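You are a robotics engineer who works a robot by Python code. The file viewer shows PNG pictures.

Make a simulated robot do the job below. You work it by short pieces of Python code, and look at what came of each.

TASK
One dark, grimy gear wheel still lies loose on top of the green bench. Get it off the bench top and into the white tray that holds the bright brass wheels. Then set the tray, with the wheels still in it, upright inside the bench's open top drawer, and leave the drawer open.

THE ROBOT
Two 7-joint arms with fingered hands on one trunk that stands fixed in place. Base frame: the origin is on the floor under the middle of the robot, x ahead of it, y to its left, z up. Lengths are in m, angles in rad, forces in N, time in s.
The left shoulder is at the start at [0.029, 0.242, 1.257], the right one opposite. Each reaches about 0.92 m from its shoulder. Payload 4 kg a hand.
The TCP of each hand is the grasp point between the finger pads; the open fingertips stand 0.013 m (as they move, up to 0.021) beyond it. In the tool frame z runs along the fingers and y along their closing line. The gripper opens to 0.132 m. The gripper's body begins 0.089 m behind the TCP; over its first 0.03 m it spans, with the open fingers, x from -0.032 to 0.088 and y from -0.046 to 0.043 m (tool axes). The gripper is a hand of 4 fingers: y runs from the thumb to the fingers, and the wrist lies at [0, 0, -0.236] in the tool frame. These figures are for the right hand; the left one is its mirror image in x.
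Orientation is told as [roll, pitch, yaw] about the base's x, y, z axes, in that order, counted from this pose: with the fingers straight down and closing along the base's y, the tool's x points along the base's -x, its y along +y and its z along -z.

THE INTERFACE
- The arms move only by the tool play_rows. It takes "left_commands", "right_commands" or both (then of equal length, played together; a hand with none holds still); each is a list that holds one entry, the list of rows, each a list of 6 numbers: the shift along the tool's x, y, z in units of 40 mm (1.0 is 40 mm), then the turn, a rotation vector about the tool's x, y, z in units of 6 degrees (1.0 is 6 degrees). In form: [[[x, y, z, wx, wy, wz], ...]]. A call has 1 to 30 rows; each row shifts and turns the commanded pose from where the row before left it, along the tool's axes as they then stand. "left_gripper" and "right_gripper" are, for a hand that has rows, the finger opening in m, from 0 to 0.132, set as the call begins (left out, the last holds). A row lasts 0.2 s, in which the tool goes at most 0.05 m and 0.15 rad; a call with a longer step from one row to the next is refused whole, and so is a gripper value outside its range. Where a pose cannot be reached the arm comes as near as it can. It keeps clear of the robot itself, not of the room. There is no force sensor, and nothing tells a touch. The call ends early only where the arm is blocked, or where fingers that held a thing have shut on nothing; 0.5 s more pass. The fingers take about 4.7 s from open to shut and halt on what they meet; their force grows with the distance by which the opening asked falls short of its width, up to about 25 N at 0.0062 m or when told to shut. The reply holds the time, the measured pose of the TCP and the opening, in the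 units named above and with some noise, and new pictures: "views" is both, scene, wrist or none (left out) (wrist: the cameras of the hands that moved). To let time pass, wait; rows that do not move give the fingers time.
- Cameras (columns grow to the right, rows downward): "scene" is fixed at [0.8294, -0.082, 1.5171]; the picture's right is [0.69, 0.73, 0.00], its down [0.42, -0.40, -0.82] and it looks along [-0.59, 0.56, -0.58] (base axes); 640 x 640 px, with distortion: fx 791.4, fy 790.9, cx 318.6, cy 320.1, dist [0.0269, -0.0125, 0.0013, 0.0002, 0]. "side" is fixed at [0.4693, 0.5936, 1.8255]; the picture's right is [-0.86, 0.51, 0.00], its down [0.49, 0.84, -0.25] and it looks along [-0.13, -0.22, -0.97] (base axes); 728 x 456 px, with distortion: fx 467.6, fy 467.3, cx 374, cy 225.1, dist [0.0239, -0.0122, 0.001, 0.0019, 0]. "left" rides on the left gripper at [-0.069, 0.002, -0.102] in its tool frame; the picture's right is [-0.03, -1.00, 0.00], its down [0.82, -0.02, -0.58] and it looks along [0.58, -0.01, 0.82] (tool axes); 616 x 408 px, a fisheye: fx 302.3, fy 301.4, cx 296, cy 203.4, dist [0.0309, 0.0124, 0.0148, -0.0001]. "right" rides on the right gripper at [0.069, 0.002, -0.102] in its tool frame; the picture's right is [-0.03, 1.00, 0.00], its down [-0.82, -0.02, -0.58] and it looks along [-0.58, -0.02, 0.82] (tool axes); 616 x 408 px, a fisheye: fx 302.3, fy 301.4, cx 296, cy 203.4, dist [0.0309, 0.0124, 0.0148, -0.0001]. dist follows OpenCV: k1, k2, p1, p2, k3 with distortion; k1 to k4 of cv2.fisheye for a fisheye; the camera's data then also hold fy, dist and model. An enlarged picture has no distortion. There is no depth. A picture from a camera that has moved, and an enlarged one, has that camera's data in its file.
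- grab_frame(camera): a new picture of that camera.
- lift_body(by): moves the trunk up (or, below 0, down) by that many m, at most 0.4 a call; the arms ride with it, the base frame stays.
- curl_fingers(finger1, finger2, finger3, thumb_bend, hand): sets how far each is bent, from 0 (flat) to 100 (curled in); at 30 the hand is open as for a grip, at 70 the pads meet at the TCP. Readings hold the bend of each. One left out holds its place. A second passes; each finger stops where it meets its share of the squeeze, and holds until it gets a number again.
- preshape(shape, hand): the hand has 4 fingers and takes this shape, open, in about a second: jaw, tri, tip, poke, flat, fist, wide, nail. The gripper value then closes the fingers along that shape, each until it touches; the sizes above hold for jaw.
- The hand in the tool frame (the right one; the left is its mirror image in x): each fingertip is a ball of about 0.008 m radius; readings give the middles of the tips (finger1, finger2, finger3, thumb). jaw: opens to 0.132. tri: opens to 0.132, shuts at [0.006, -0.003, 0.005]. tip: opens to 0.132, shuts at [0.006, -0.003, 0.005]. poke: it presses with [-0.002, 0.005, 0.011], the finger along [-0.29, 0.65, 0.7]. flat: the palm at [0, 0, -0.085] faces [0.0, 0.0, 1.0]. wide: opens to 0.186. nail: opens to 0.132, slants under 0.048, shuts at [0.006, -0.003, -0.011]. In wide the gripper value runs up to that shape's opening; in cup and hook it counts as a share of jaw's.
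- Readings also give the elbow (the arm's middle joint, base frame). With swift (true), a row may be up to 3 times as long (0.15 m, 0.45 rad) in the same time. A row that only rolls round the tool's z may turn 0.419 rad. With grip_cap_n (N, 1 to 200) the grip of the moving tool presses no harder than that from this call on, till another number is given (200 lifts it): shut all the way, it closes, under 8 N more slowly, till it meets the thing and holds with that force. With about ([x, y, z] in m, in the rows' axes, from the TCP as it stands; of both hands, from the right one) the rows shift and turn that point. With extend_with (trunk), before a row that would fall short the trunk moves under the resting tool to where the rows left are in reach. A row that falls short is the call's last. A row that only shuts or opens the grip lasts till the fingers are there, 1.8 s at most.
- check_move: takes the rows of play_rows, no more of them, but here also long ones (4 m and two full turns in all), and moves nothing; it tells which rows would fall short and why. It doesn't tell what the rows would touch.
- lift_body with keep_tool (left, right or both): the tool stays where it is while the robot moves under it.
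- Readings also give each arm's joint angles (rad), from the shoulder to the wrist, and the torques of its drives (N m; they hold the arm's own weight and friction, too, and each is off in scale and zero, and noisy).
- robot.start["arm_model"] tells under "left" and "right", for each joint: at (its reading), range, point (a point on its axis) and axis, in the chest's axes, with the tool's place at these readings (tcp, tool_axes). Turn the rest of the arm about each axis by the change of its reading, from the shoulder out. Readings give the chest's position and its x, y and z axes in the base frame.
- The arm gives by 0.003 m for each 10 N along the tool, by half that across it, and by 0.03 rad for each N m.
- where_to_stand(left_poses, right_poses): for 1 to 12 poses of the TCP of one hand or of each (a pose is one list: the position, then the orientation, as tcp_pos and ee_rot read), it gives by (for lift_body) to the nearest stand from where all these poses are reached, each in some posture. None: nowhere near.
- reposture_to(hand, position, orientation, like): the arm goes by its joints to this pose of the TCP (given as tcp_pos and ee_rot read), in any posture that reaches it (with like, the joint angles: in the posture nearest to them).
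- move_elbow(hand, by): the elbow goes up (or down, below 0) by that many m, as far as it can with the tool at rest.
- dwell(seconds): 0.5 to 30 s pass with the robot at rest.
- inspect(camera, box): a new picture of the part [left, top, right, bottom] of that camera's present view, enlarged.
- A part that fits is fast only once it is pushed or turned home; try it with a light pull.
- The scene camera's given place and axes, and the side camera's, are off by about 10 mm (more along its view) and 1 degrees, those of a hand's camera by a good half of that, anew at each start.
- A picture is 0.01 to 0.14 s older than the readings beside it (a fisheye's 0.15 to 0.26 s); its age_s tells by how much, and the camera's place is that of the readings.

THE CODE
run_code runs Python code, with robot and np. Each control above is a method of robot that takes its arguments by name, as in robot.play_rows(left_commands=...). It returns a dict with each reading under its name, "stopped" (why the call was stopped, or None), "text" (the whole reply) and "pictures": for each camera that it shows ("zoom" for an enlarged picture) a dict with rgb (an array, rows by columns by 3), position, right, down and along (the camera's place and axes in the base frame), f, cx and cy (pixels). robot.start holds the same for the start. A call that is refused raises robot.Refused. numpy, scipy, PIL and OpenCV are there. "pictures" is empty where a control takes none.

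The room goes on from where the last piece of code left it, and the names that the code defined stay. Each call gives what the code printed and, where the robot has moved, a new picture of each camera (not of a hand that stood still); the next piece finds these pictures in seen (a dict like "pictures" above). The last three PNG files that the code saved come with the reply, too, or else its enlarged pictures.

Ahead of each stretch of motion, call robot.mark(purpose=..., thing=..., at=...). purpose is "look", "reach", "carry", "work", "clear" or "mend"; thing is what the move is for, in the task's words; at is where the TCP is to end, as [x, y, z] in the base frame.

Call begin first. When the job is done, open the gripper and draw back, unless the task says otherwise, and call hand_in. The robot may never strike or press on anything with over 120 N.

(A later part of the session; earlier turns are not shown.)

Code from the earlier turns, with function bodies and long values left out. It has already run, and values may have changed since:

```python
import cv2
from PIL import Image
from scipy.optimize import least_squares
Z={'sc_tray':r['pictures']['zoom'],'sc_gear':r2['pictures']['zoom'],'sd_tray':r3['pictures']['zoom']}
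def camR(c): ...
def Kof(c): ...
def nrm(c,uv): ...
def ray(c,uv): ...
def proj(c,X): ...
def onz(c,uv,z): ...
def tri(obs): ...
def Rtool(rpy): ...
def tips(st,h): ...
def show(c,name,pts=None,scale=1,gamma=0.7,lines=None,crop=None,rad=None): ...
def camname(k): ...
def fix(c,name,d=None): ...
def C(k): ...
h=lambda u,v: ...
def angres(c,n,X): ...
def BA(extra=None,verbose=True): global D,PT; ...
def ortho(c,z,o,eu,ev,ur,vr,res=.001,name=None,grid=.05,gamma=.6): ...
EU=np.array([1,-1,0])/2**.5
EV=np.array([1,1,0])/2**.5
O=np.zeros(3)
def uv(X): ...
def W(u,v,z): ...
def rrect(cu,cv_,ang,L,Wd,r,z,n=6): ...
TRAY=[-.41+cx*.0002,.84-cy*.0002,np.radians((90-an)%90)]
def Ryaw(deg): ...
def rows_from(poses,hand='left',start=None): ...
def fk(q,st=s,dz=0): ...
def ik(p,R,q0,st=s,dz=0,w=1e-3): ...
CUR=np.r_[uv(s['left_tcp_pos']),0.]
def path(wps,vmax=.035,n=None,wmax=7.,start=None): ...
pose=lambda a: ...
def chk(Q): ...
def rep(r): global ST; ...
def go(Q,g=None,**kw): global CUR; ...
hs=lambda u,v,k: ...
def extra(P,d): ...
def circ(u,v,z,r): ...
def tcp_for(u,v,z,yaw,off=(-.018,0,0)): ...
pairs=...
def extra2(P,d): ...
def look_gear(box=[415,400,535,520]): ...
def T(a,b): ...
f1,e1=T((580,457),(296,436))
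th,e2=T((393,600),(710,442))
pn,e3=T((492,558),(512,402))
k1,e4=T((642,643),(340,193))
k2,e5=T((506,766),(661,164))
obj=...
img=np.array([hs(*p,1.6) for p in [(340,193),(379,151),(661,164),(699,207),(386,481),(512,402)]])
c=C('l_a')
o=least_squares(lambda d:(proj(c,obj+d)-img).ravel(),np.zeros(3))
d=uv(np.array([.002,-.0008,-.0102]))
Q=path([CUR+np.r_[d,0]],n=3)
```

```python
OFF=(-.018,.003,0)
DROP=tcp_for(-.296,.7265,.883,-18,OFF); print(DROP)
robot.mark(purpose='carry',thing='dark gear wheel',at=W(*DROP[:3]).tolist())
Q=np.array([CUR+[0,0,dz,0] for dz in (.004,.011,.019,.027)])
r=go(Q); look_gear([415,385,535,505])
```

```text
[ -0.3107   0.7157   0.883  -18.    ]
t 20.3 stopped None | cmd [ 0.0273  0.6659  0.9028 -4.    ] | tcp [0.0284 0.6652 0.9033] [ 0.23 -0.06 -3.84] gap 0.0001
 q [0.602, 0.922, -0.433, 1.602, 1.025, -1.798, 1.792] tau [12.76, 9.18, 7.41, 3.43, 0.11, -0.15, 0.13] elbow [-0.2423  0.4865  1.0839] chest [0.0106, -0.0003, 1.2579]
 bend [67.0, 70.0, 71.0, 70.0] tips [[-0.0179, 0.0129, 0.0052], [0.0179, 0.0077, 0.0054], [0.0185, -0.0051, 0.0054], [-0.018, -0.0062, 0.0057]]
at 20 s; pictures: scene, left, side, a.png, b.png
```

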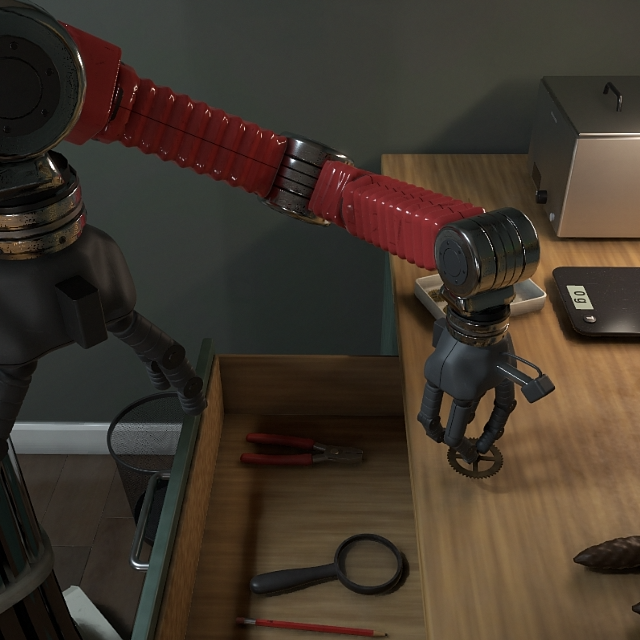

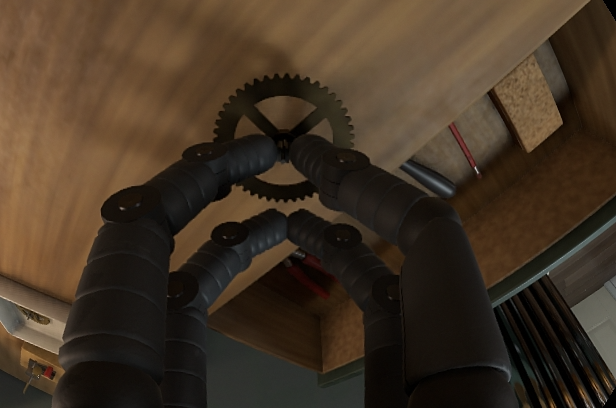

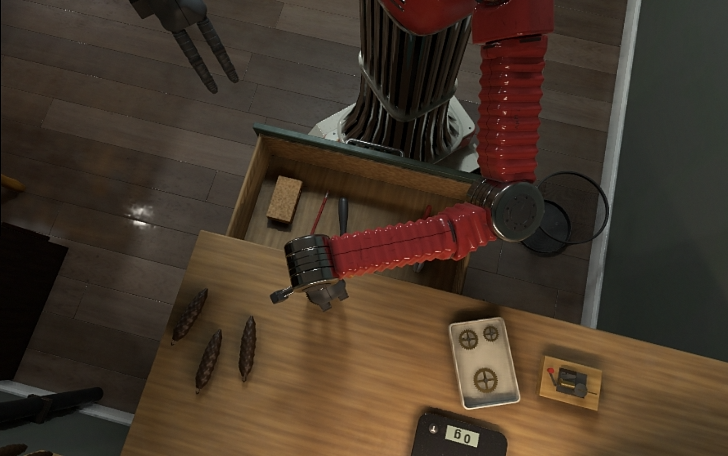

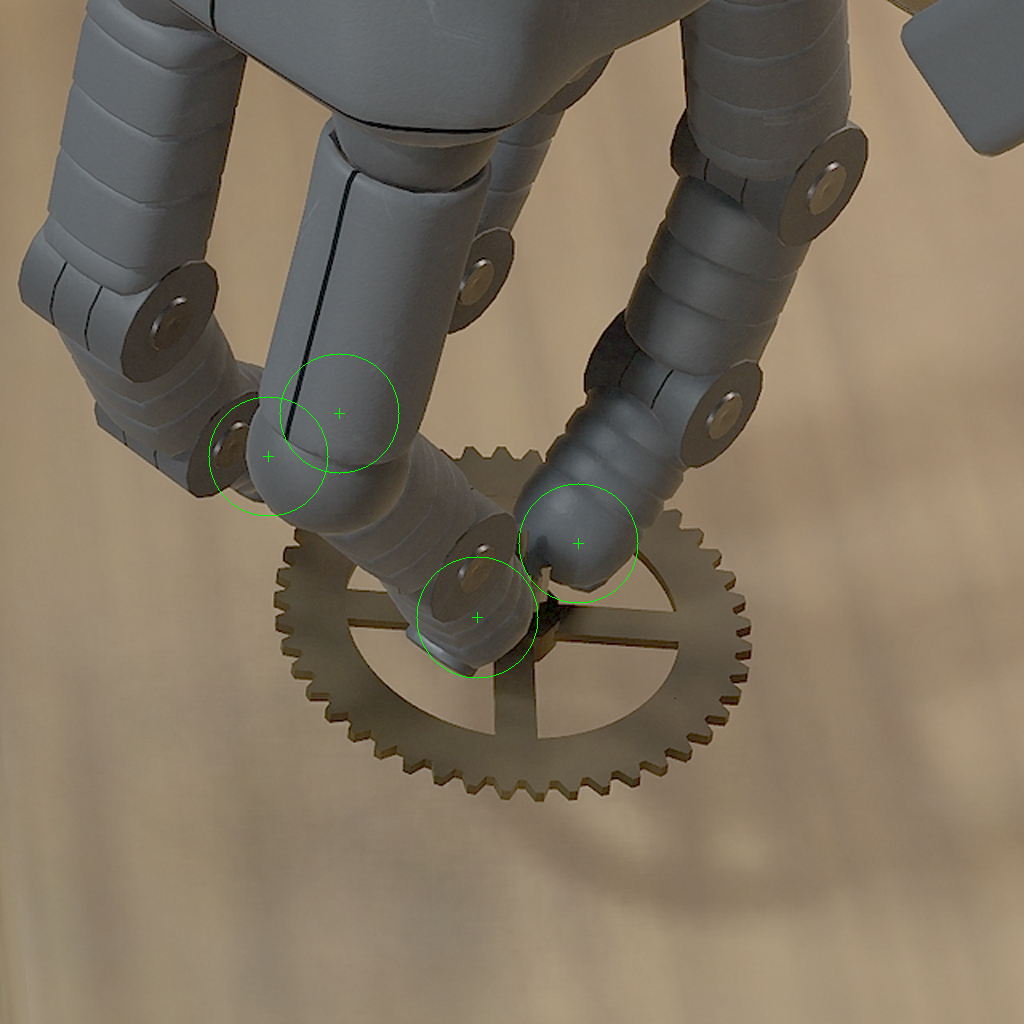

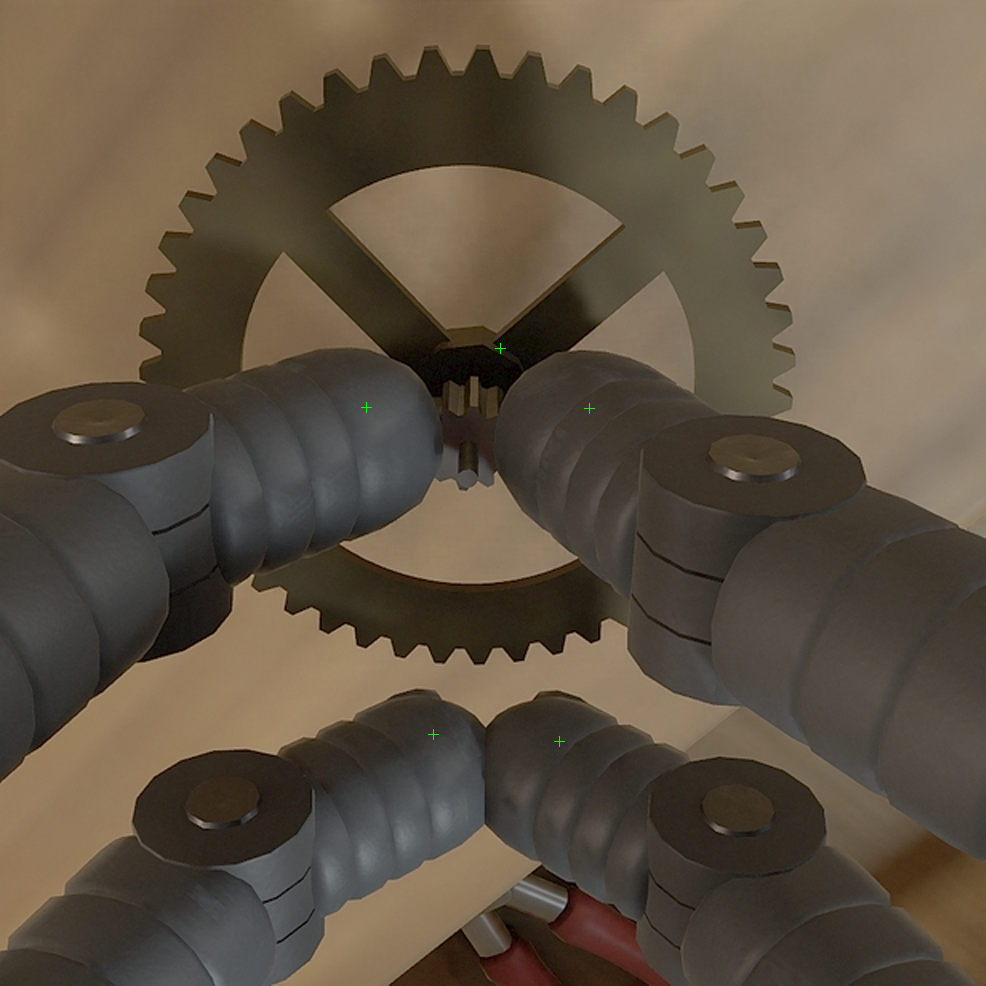

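```python
Q=path([(-.02,.68,.924,-6),(-.27,.712,.928,-16.5),(DROP[0],DROP[1],.908,-18)],vmax=.028)
t=chk(Q); print(len(Q),t)
if t.startswith('every'):
    r=go(Q)
    Z['sc_a']=robot.inspect(camera='scene',box=[408,200,552,344])['pictures']['zoom']
    Z['l_a']=robot.grab_frame(camera='left')['pictures']['left']
    wc=uv(tips(ST,'left')[[0,3]].mean(0)); print(wc)
    L=[circ(wc[0],wc[1],.868,.03),rrect(*TRAY,.16,.11,.01,.886)]
    show(C('sc_a'),'a.png',tips(ST,'left'),1.6,gamma=.6,lines=L)
    show(C('l_a'),'b.png',tips(ST,'left')-[0,0,.025],2,gamma=.7,lines=L)
```

```text
16 every row is in reach
left fingertips at the last pose, as now bent (base frame): [[0.307, 0.732, 0.904], [0.271, 0.738, 0.904], [0.267, 0.726, 0.904], [0.301, 0.713, 0.903]]
t 23.9 stopped None | cmd [ -0.3107   0.7157   0.908  -18.    ] | tcp [-0.3101  0.7155  0.909 ] [  0.06   0.29 -17.93] gap 0.0002
 q [0.096, 1.822, -0.768, 1.412, 2.002, -0.955, 0.852] tau [5.29, 19.03, 6.06, -2.26, 0.03, 0.01, 0.19] elbow [-0.385   0.4489  1.3288] chest [0.0104, -0.0002, 1.2575]
 bend [67.0, 70.0, 71.0, 70.0] tips [[-0.0179, 0.0129, 0.0052], [0.0179, 0.0077, 0.0054], [0.0185, -0.0051, 0.0054], [-0.0185, -0.0075, 0.0054]]
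[-0.2952  0.7261  0.9036]
at 24 s; pictures: scene, left, side, a.png, b.png
```

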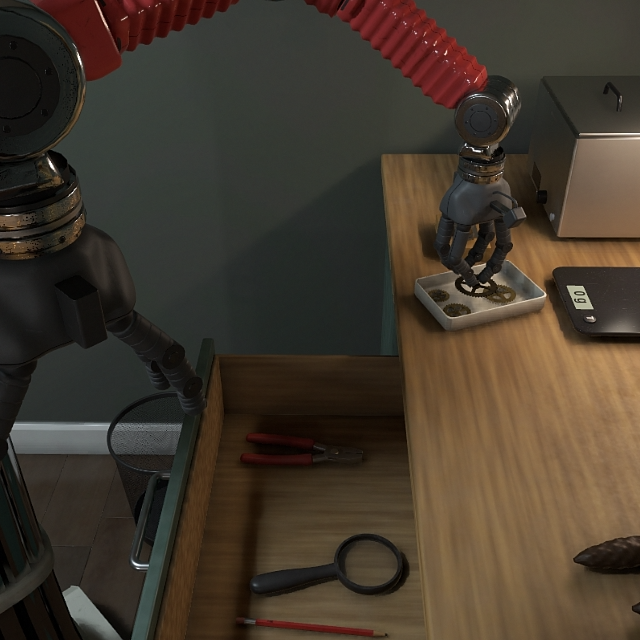

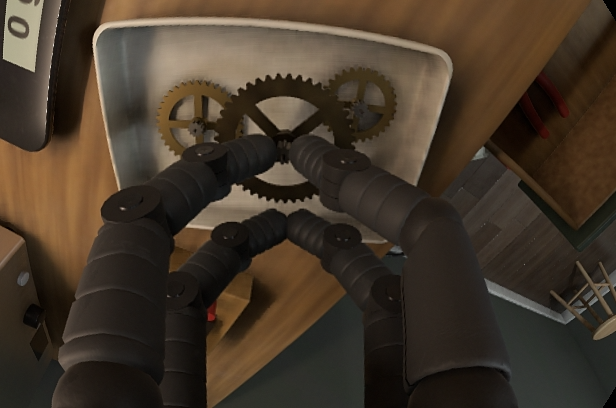

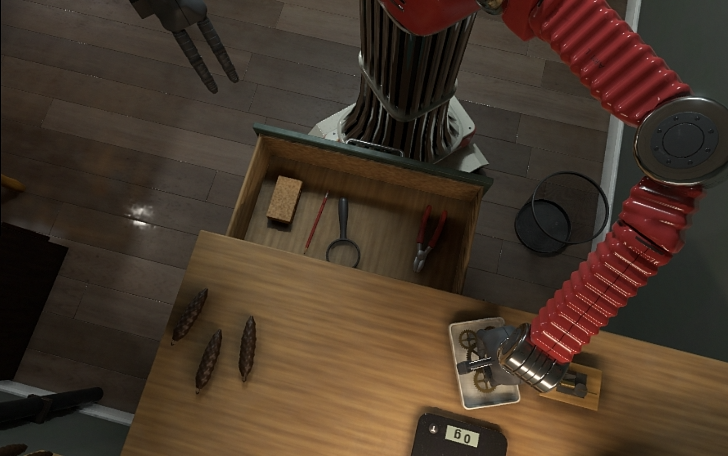

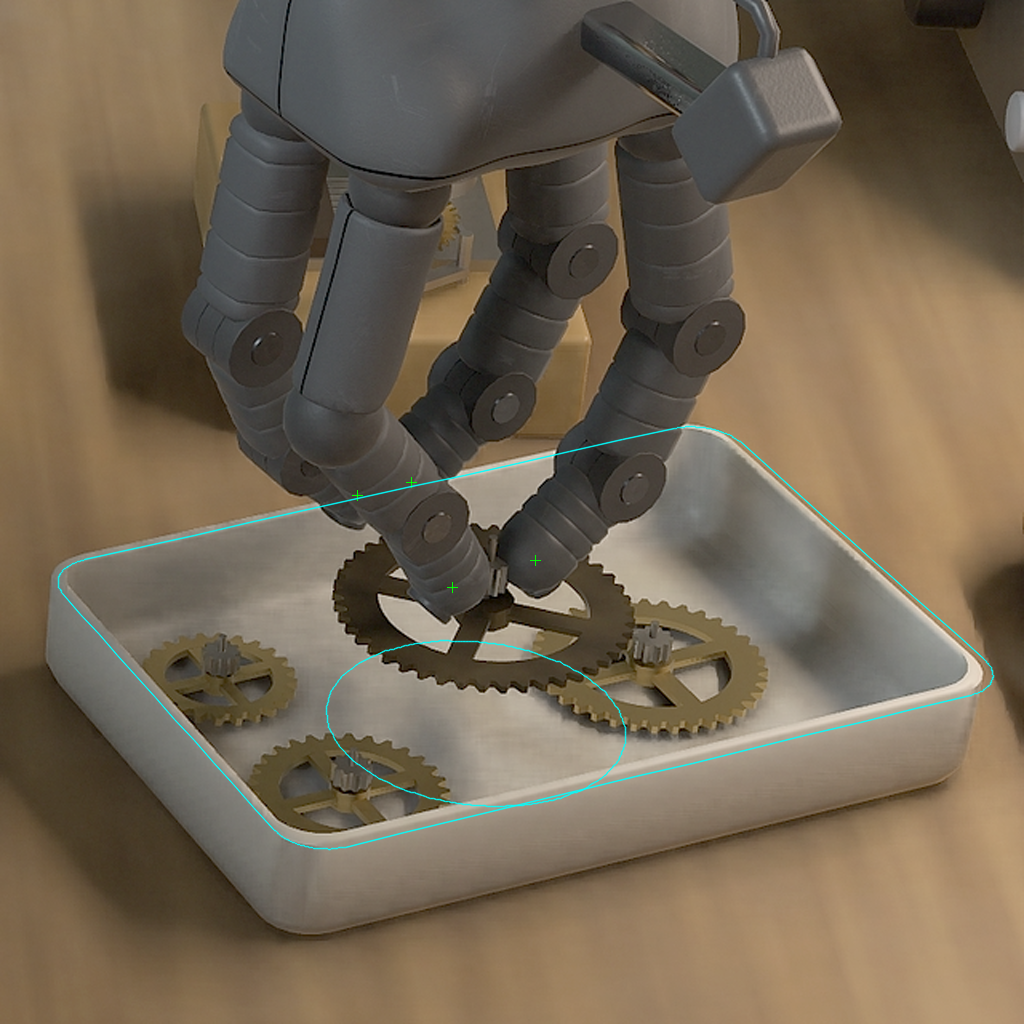

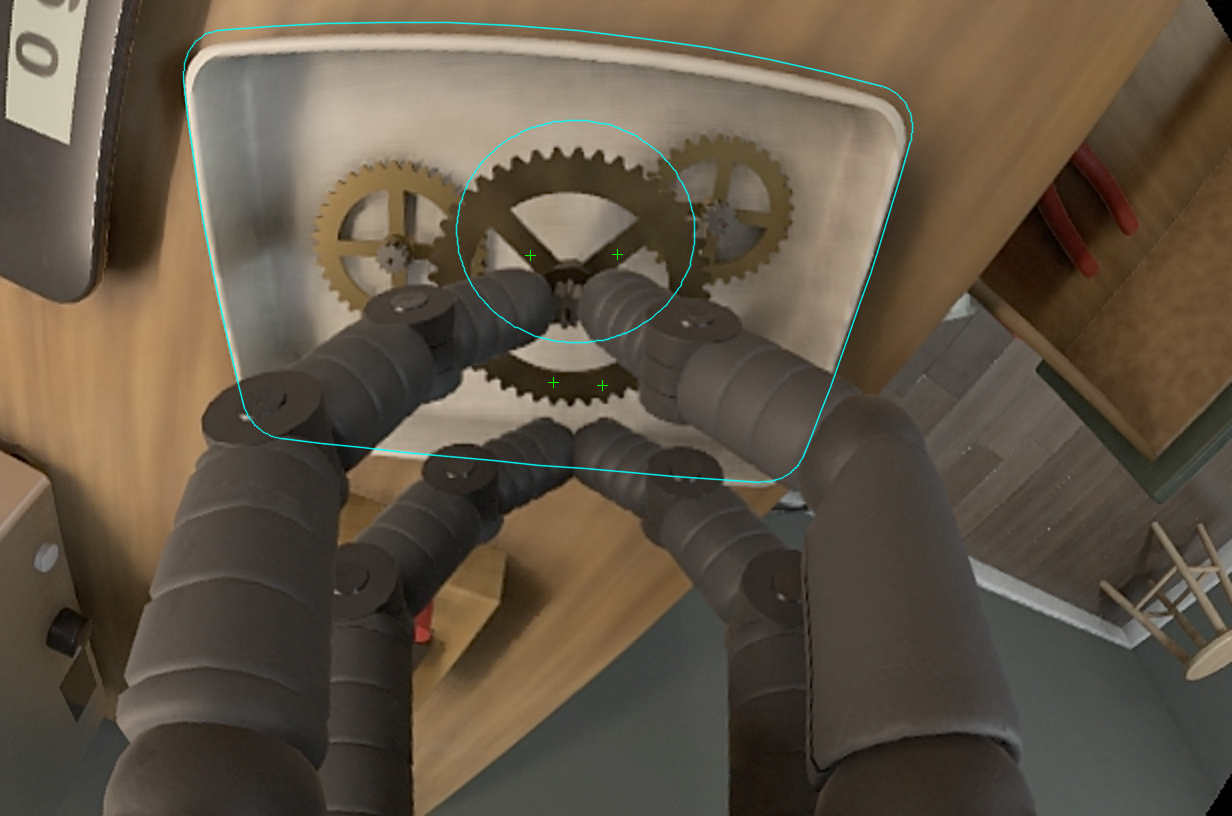

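```python
Z['3_left']=Z['l_a']; Z['sc_h3']=Z['sc_a']; ST3=ST
Q=path([(DROP[0]-.002,DROP[1],.8822,-18)],n=4)
robot.mark(purpose='carry',thing='dark gear wheel',at=W(*Q[-1,:3]).tolist())
r=go(Q)
Z['sc_a']=robot.inspect(camera='scene',box=[420,230,540,350])['pictures']['zoom']
show(C('sc_a'),'a.png',None,1.8,gamma=.6)
```

```text
t 25.0 stopped None | cmd [ -0.3127   0.7157   0.8822 -18.    ] | tcp [-0.3134  0.7149  0.8851] [ -0.06  -0.06 -17.99] gap 0.0001
 q [0.084, 1.77, -0.771, 1.381, 1.977, -0.93, 0.845] tau [4.54, 18.15, 5.38, -1.32, 0.24, -0.05, 0.13] elbow [-0.3849  0.451   1.3055] chest [0.0104, -0.0004, 1.2575]
 bend [67.0, 70.0, 71.0, 70.0] tips [[-0.0179, 0.0129, 0.0052], [0.0179, 0.0077, 0.0054], [0.0185, -0.0051, 0.0054], [-0.0185, -0.0075, 0.0054]]
at 25 s; pictures: scene, left, side, a.png
```

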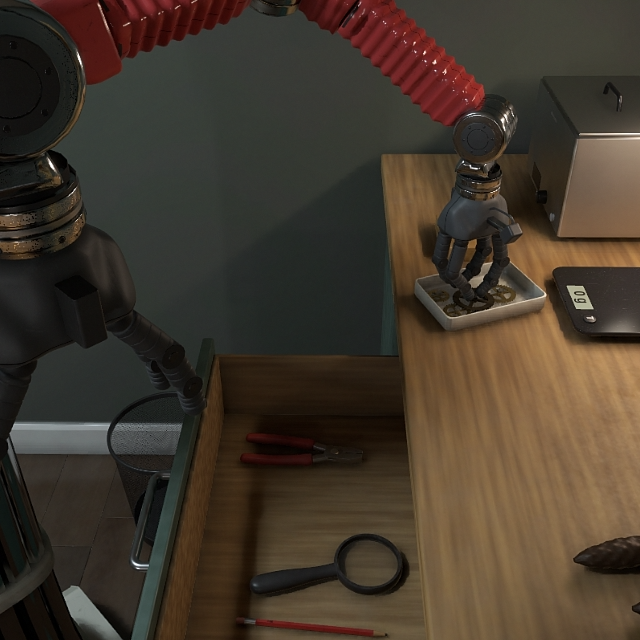

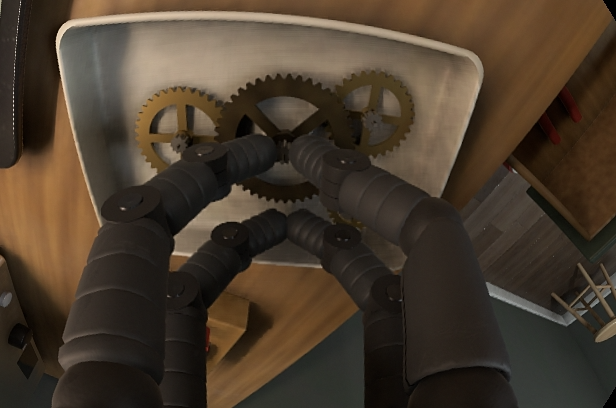

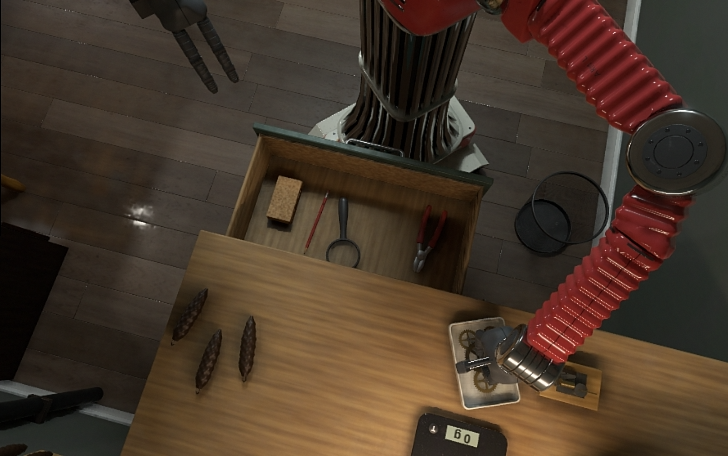

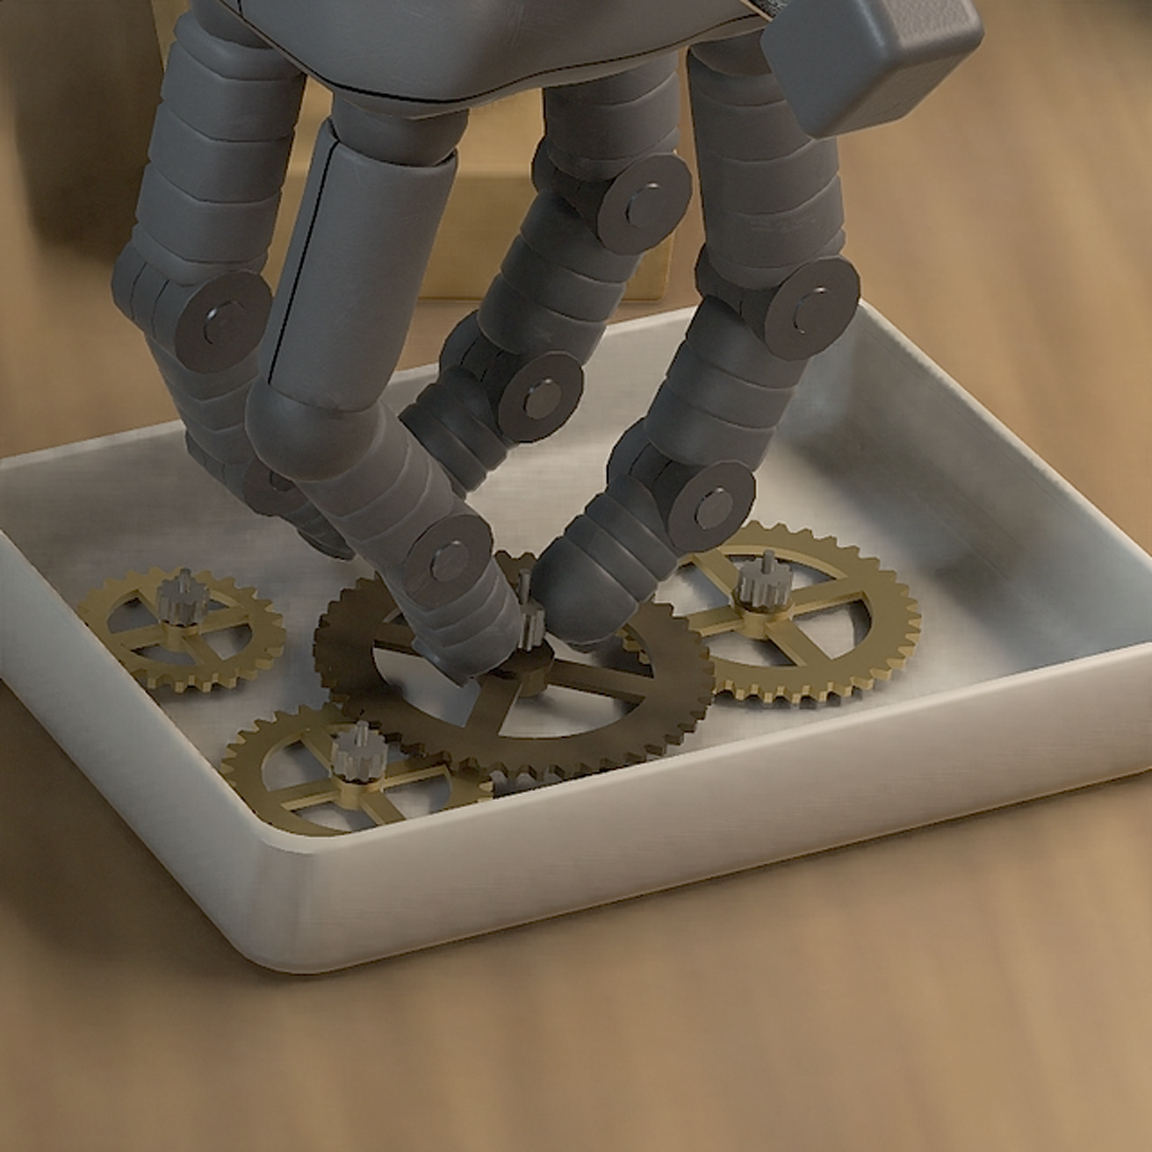

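```python
robot.mark(purpose='clear',thing='dark gear wheel',at=W(*CUR[:3]).tolist())
r=go([CUR],g=.02)
Z['sc_a']=robot.inspect(camera='scene',box=[408,222,552,366])['pictures']['zoom']
Z['l_a']=robot.grab_frame(camera='left')['pictures']['left']
show(C('sc_a'),'a.png',None,1.8,gamma=.6)
ims=[]
for z in (.884,.887):
    ims.append(np.concatenate([ortho(C(k),z,O,EU,EV,(-.41,-.2),(.62,.84),.0004,grid=.02) for k in ('sc_a','sd_tray3','l_a')],1))
Image.fromarray(np.concatenate(ims,0)).save('b.png')
```

```text
t 27.1 stopped None | cmd [ -0.3127   0.7157   0.8822 -18.    ] | tcp [-0.3122  0.7147  0.8831] [ -0.23   0.06 -17.93] gap 0.0169
 q [0.084, 1.77, -0.773, 1.382, 1.977, -0.929, 0.845] tau [4.51, 18.59, 6.87, -2.06, 0.06, -0.13, 0.17] elbow [-0.3849  0.451   1.3055] chest [0.0105, -0.0003, 1.2574]
 bend [68.0, 70.0, 70.0, 65.0] tips [[-0.0179, 0.0132, 0.0031], [0.0181, 0.0081, 0.001], [0.0185, -0.0095, 0.0025], [-0.0181, -0.013, 0.0034]]
at 27 s; pictures: scene, left, side, a.png, b.png
```

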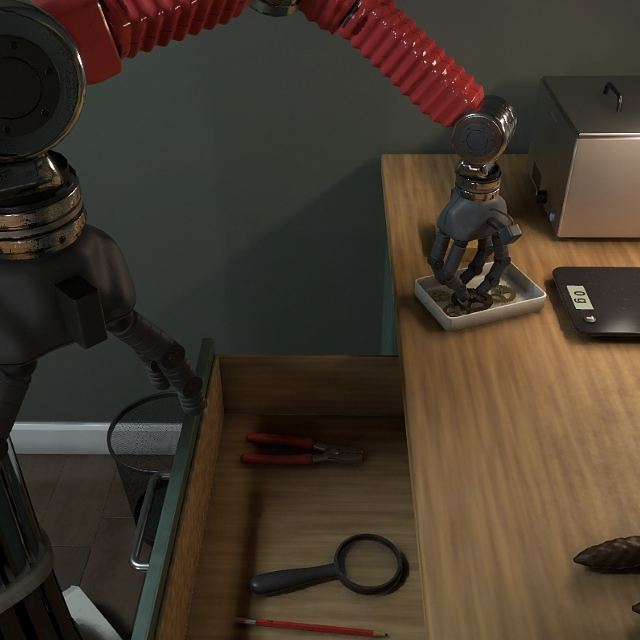

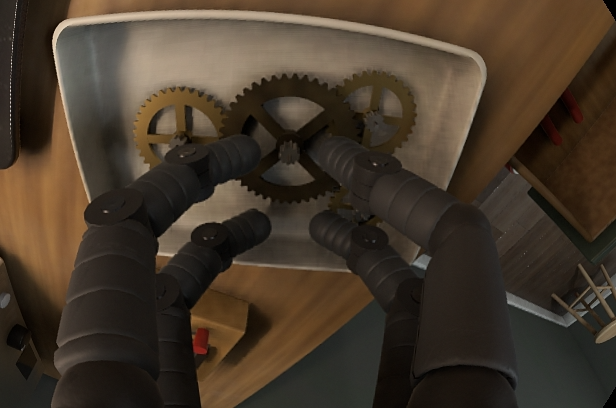

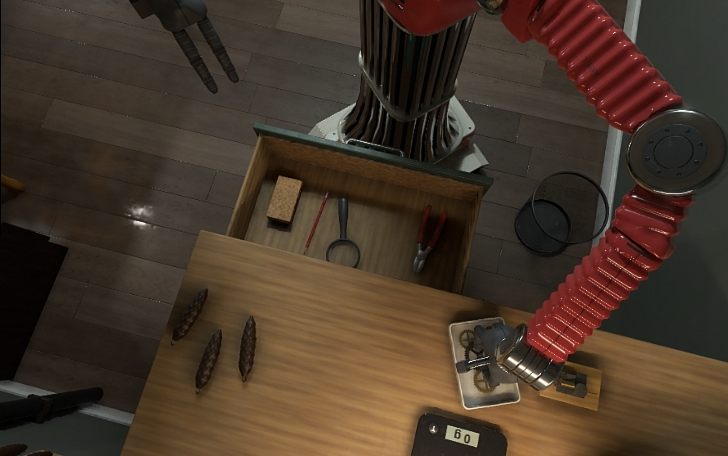

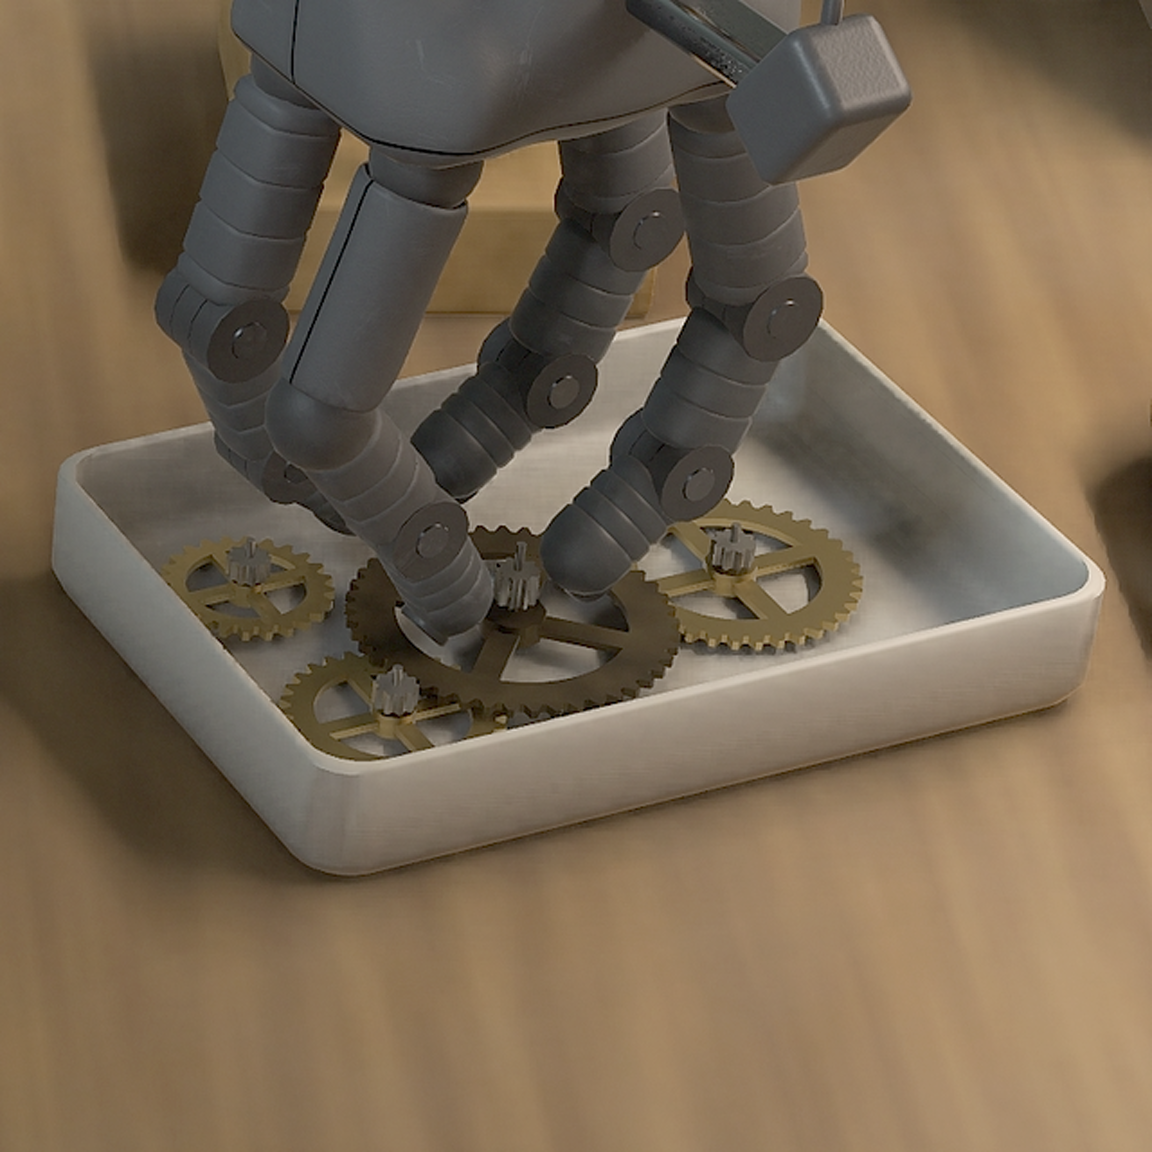

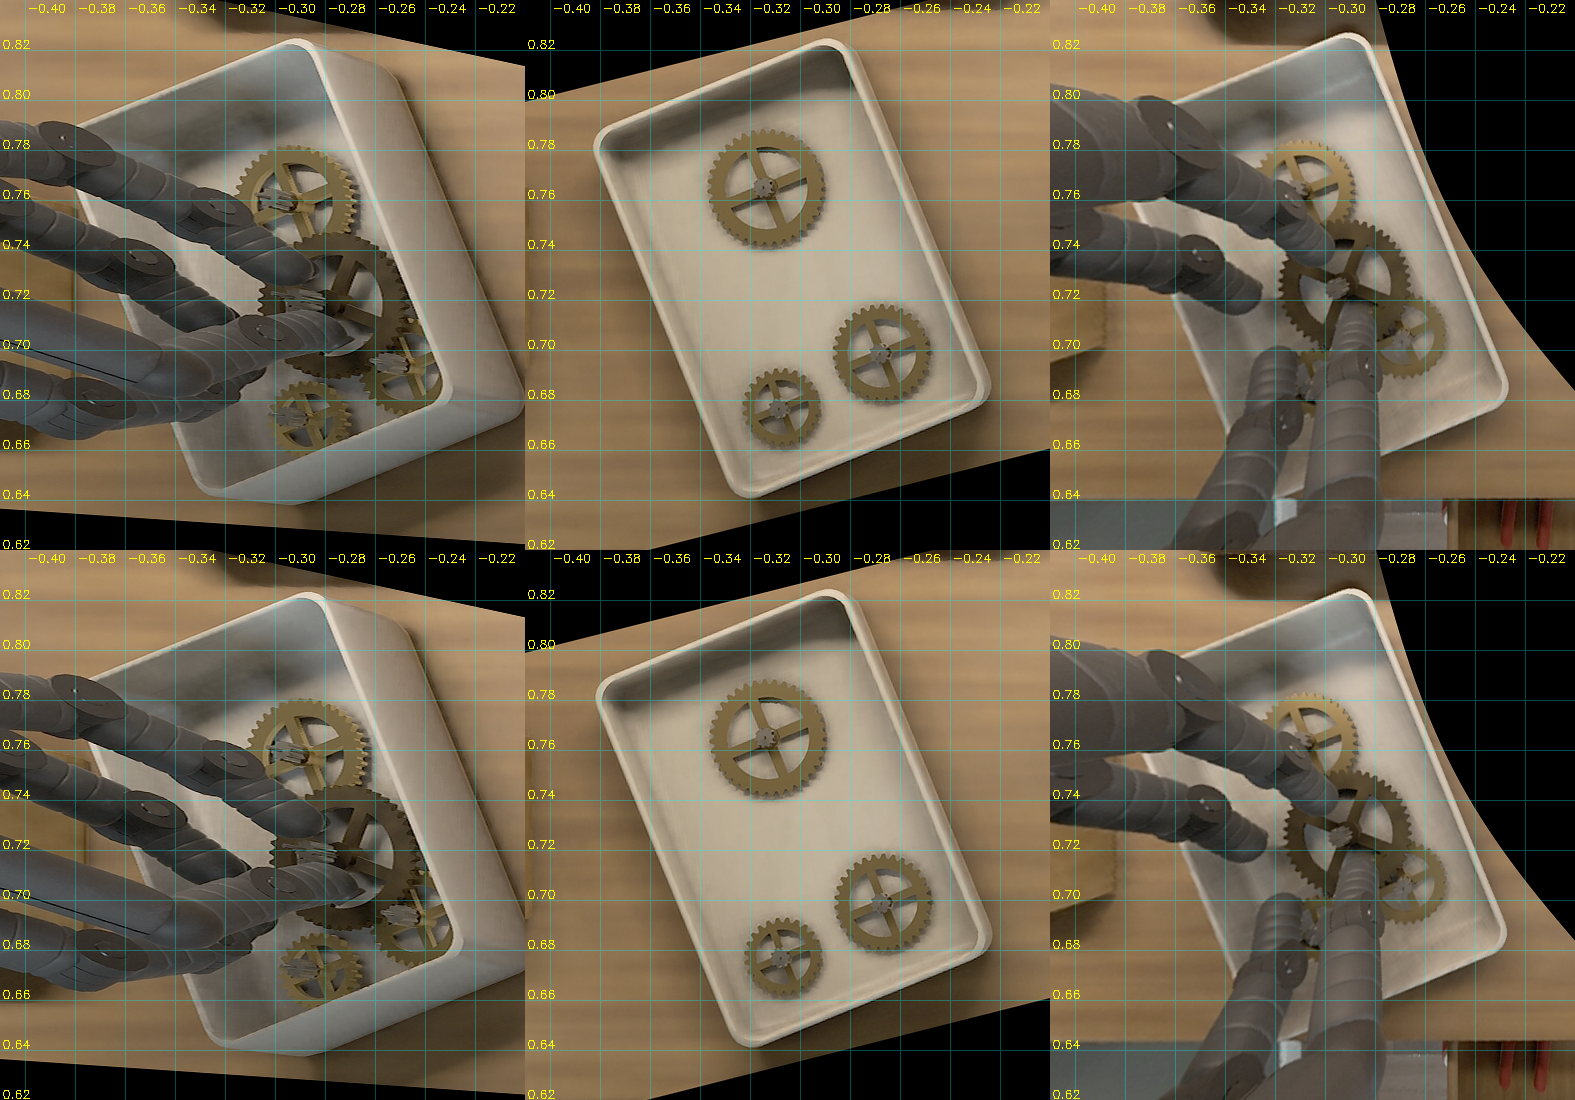

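```python
TC=np.array([-.3040,.7330]); 
robot.mark(purpose='reach',thing='white tray',at=W(*TC,.879).tolist())
Q=path([(CUR[0]+.001,CUR[1]+.002,.907,-16),(-.308,.724,.922,25),(TC[0],TC[1],.912,67.3)],vmax=.02,wmax=8.)
print(Q); t=chk(Q); print(len(Q),t)
if t.startswith('every'):
    r=go(Q,g=.132)
    r=robot.preshape(shape='jaw',hand='left'); rep(r)
    Z['sc_a']=robot.inspect(camera='scene',box=[400,195,560,355])['pictures']['zoom']
    Z['l_a']=robot.grab_frame(camera='left')['pictures']['left']
    show(C('sc_a'),'a.png',tips(ST,'left'),1.6,gamma=.6)
    ims=[np.concatenate([ortho(C(k),.884,O,EU,EV,(-.41,-.2),(.62,.84),.0003,grid=.02) for k in ('sc_a','l_a')],1)]
    Image.fromarray(np.concatenate(ims,0)).save('b.png'); print(uv(tips(ST,'left')))
```

```text
[[ -0.3125   0.7159   0.886  -17.9102]
 [ -0.3122   0.7167   0.8976 -17.2903]
 [ -0.311    0.7189   0.9121 -12.0755]
 [ -0.3102   0.7202   0.9165  -4.3585]
 [ -0.3096   0.7211   0.9191   3.3586]
 [ -0.3091   0.722    0.9207  11.0757]
 [ -0.3085   0.723    0.9217  18.7928]
 [ -0.3079   0.7243   0.922   26.5098]
 [ -0.3071   0.7257   0.9216  34.2269]
 [ -0.3064   0.7273   0.9207  41.9439]
 [ -0.3057   0.7289   0.919   49.661 ]
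 [ -0.305    0.7307   0.9165  57.3781]
 [ -0.3044   0.7319   0.9142  62.8902]
 [ -0.3041   0.7327   0.9126  66.1976]
 [ -0.304    0.733    0.912   67.3   ]]
15 every row is in reach
left fingertips at the last pose, as now bent (base frame): [[0.298, 0.755, 0.91], [0.287, 0.72, 0.911], [0.304, 0.713, 0.91], [0.322, 0.745, 0.91]]
t 30.6 stopped None | cmd [-0.304  0.733  0.912 67.3  ] | tcp [-0.304   0.7322  0.9125] [ 0.    0.11 67.21] gap 0.1318
 q [-0.162, 1.838, -0.555, 1.335, 2.096, -0.948, 2.285] tau [5.89, 18.19, 6.17, -2.25, -0.09, 0.04, 0.18] elbow [-0.3678  0.4661  1.3295] chest [0.0105, -0.0004, 1.2578]
 bend [30.0, 30.0, 30.0, 30.0] tips [[-0.0183, 0.0733, 0.0071], [0.0176, 0.0742, 0.0057], [0.0181, -0.0738, 0.0049], [-0.0182, -0.074, 0.0051]]
t 31.5 stopped None | cmd [-0.304  0.733  0.912 67.3  ] | tcp [-0.3038  0.7322  0.9124] [ 0.    0.11 67.21] gap 0.1318
 q [-0.162, 1.838, -0.555, 1.337, 2.096, -0.948, 2.283] tau [6.26, 18.71, 5.93, -2.23, 0.07, -0.07, 0.16] elbow [-0.3661  0.4634  1.3306] chest [0.0105, -0.0003, 1.2578]
 bend [30.0, 30.0, 30.0, 30.0] tips [[-0.0183, 0.0733, 0.0071], [0.0176, 0.0742, 0.0057], [0.0181, -0.0738, 0.0049], [-0.0182, -0.074, 0.0051]]
[[-0.3786  0.7214  0.9053]
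 [-0.3659  0.6879  0.9067]
 [-0.2287  0.7433  0.9075]
 [-0.2422  0.777   0.9073]]
at 31 s; pictures: scene, left, side, a.png, b.png
```

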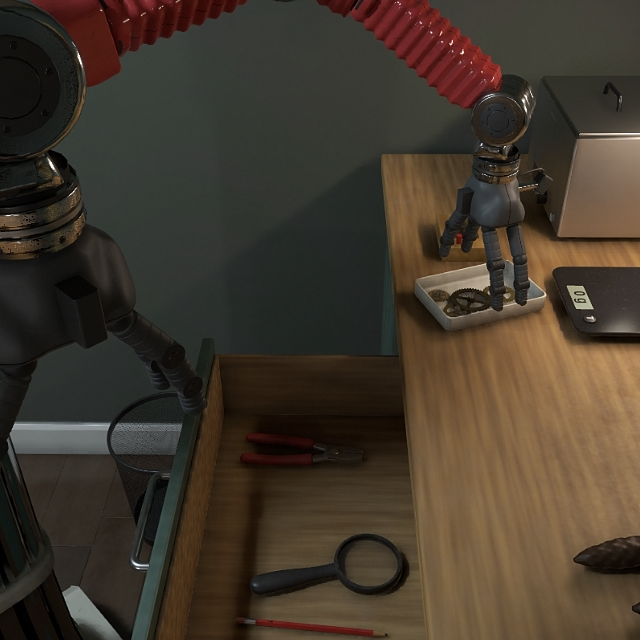

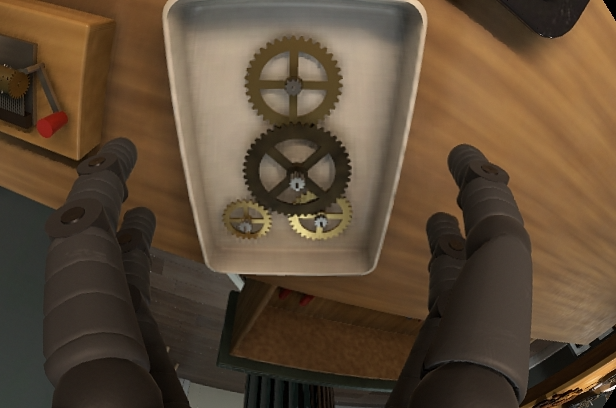

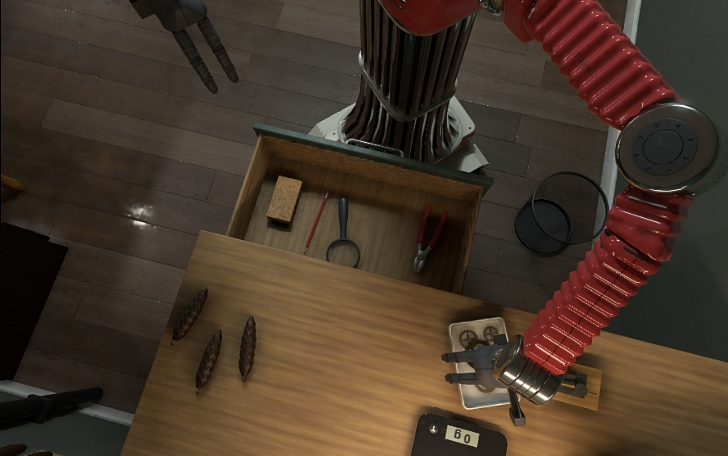

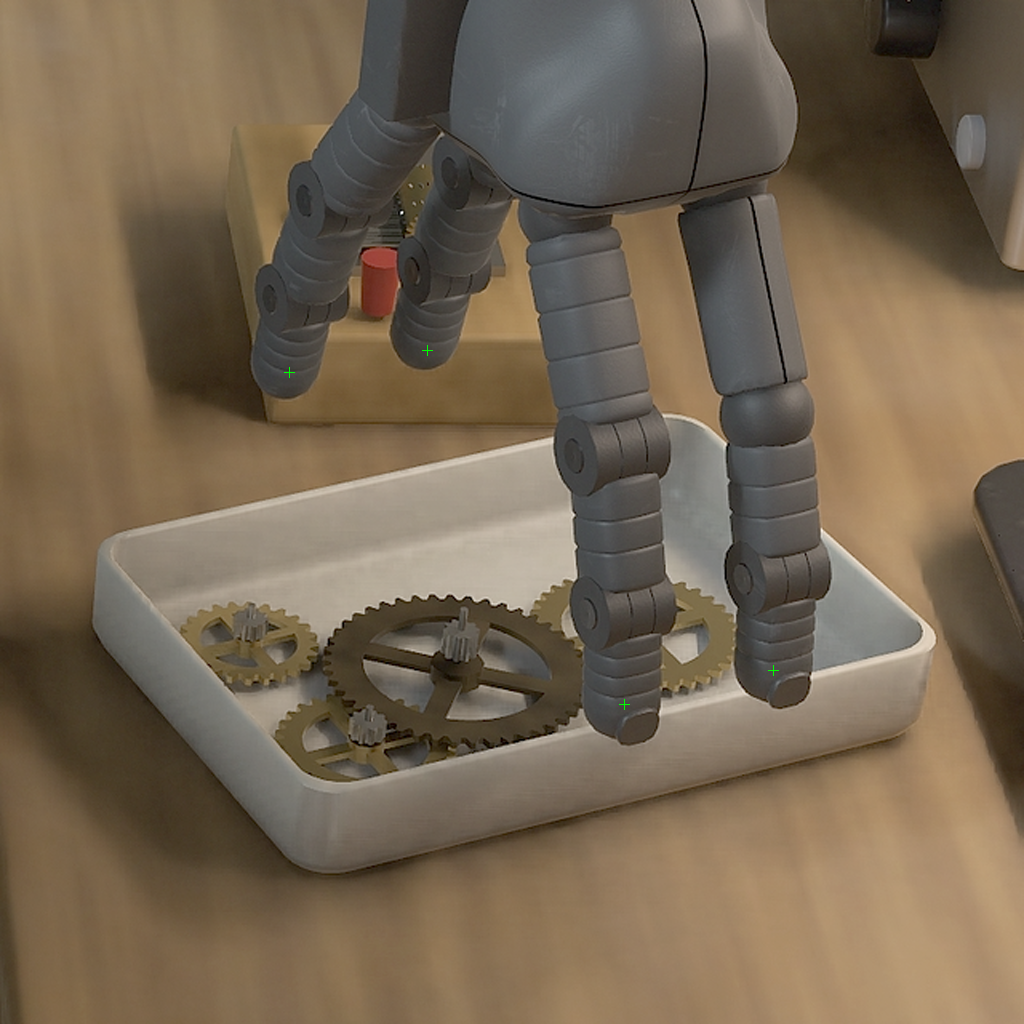

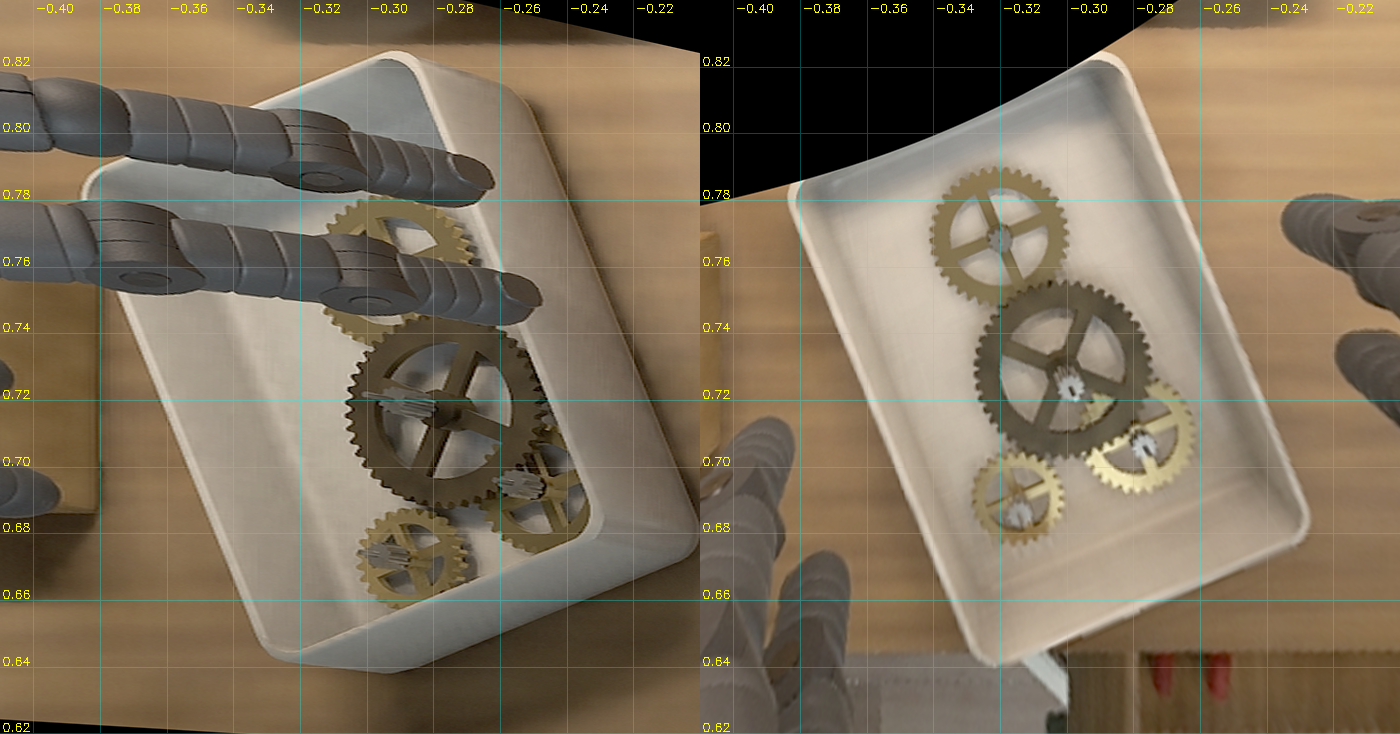

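```python
Q=path([(-.3052,.7328,.8780,67.3)],n=4)
robot.mark(purpose='reach',thing='white tray',at=W(*Q[-1,:3]).tolist())
r=go(Q)
if r['stopped'] is None and abs(r['left_tcp_pos'][2]-.879)<.003:
    r=go([CUR],g=.095,grip_cap_n=18)
Z['sc_a']=robot.inspect(camera='scene',box=[400,200,560,360])['pictures']['zoom']
show(C('sc_a'),'a.png',tips(ST,'left'),1.6,gamma=.6)
Z['sd_dr3']=robot.inspect(camera='side',box=[270,140,500,290])['pictures']['zoom']
Z['sc_dr3']=robot.inspect(camera='scene',box=[190,400,430,640])['pictures']['zoom']
ims=[ortho(C(k),.70,O,EU,EV,(-.25,.15),(.30,.63),.0005,grid=.02) for k in ('sc_dr3','sd_dr3')]
for im in ims:
    q=uv(rrect(-.050,.450,0,.16,.111,.01,.7)); cv2.polylines(im,[np.c_[(q[:,0]+.25)/.0005,(.63-q[:,1])/.0005].round().astype(np.int32)],True,(255,255,255),1)
Image.fromarray(np.concatenate(ims,1)).save('b.png')
```

```text
t 32.8 stopped None | cmd [-0.3052  0.7328  0.878  67.3   ] | tcp [-0.306   0.7324  0.8782] [ 0.    0.11 67.21] gap 0.1318
 q [-0.222, 1.749, -0.473, 1.297, 2.009, -0.944, 2.304] tau [5.57, 18.55, 6.31, -2.24, -0.01, -0.17, 0.19] elbow [-0.3718  0.4656  1.2957] chest [0.0104, -0.0004, 1.2578]
 bend [30.0, 30.0, 30.0, 30.0] tips [[-0.0183, 0.0733, 0.0071], [0.0176, 0.0742, 0.0057], [0.0181, -0.0738, 0.0049], [-0.0182, -0.074, 0.0051]]
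t 34.1 stopped None | cmd [-0.3052  0.7328  0.878  67.3   ] | tcp [-0.3062  0.7326  0.8782] [-0.06  0.06 67.21] gap 0.1059
 q [-0.22, 1.751, -0.478, 1.299, 2.011, -0.939, 2.304] tau [5.91, 17.88, 5.26, -1.75, 0.21, 0.05, 0.21] elbow [-0.3724  0.4664  1.2984] chest [0.0104, -0.0004, 1.2578]
 bend [39.0, 39.0, 38.0, 37.0] tips [[-0.0178, 0.0589, 0.0057], [0.0177, 0.0594, 0.0066], [0.018, -0.0618, 0.0047], [-0.018, -0.0611, 0.0065]]
at 34 s; pictures: scene, left, side, a.png, b.png
```

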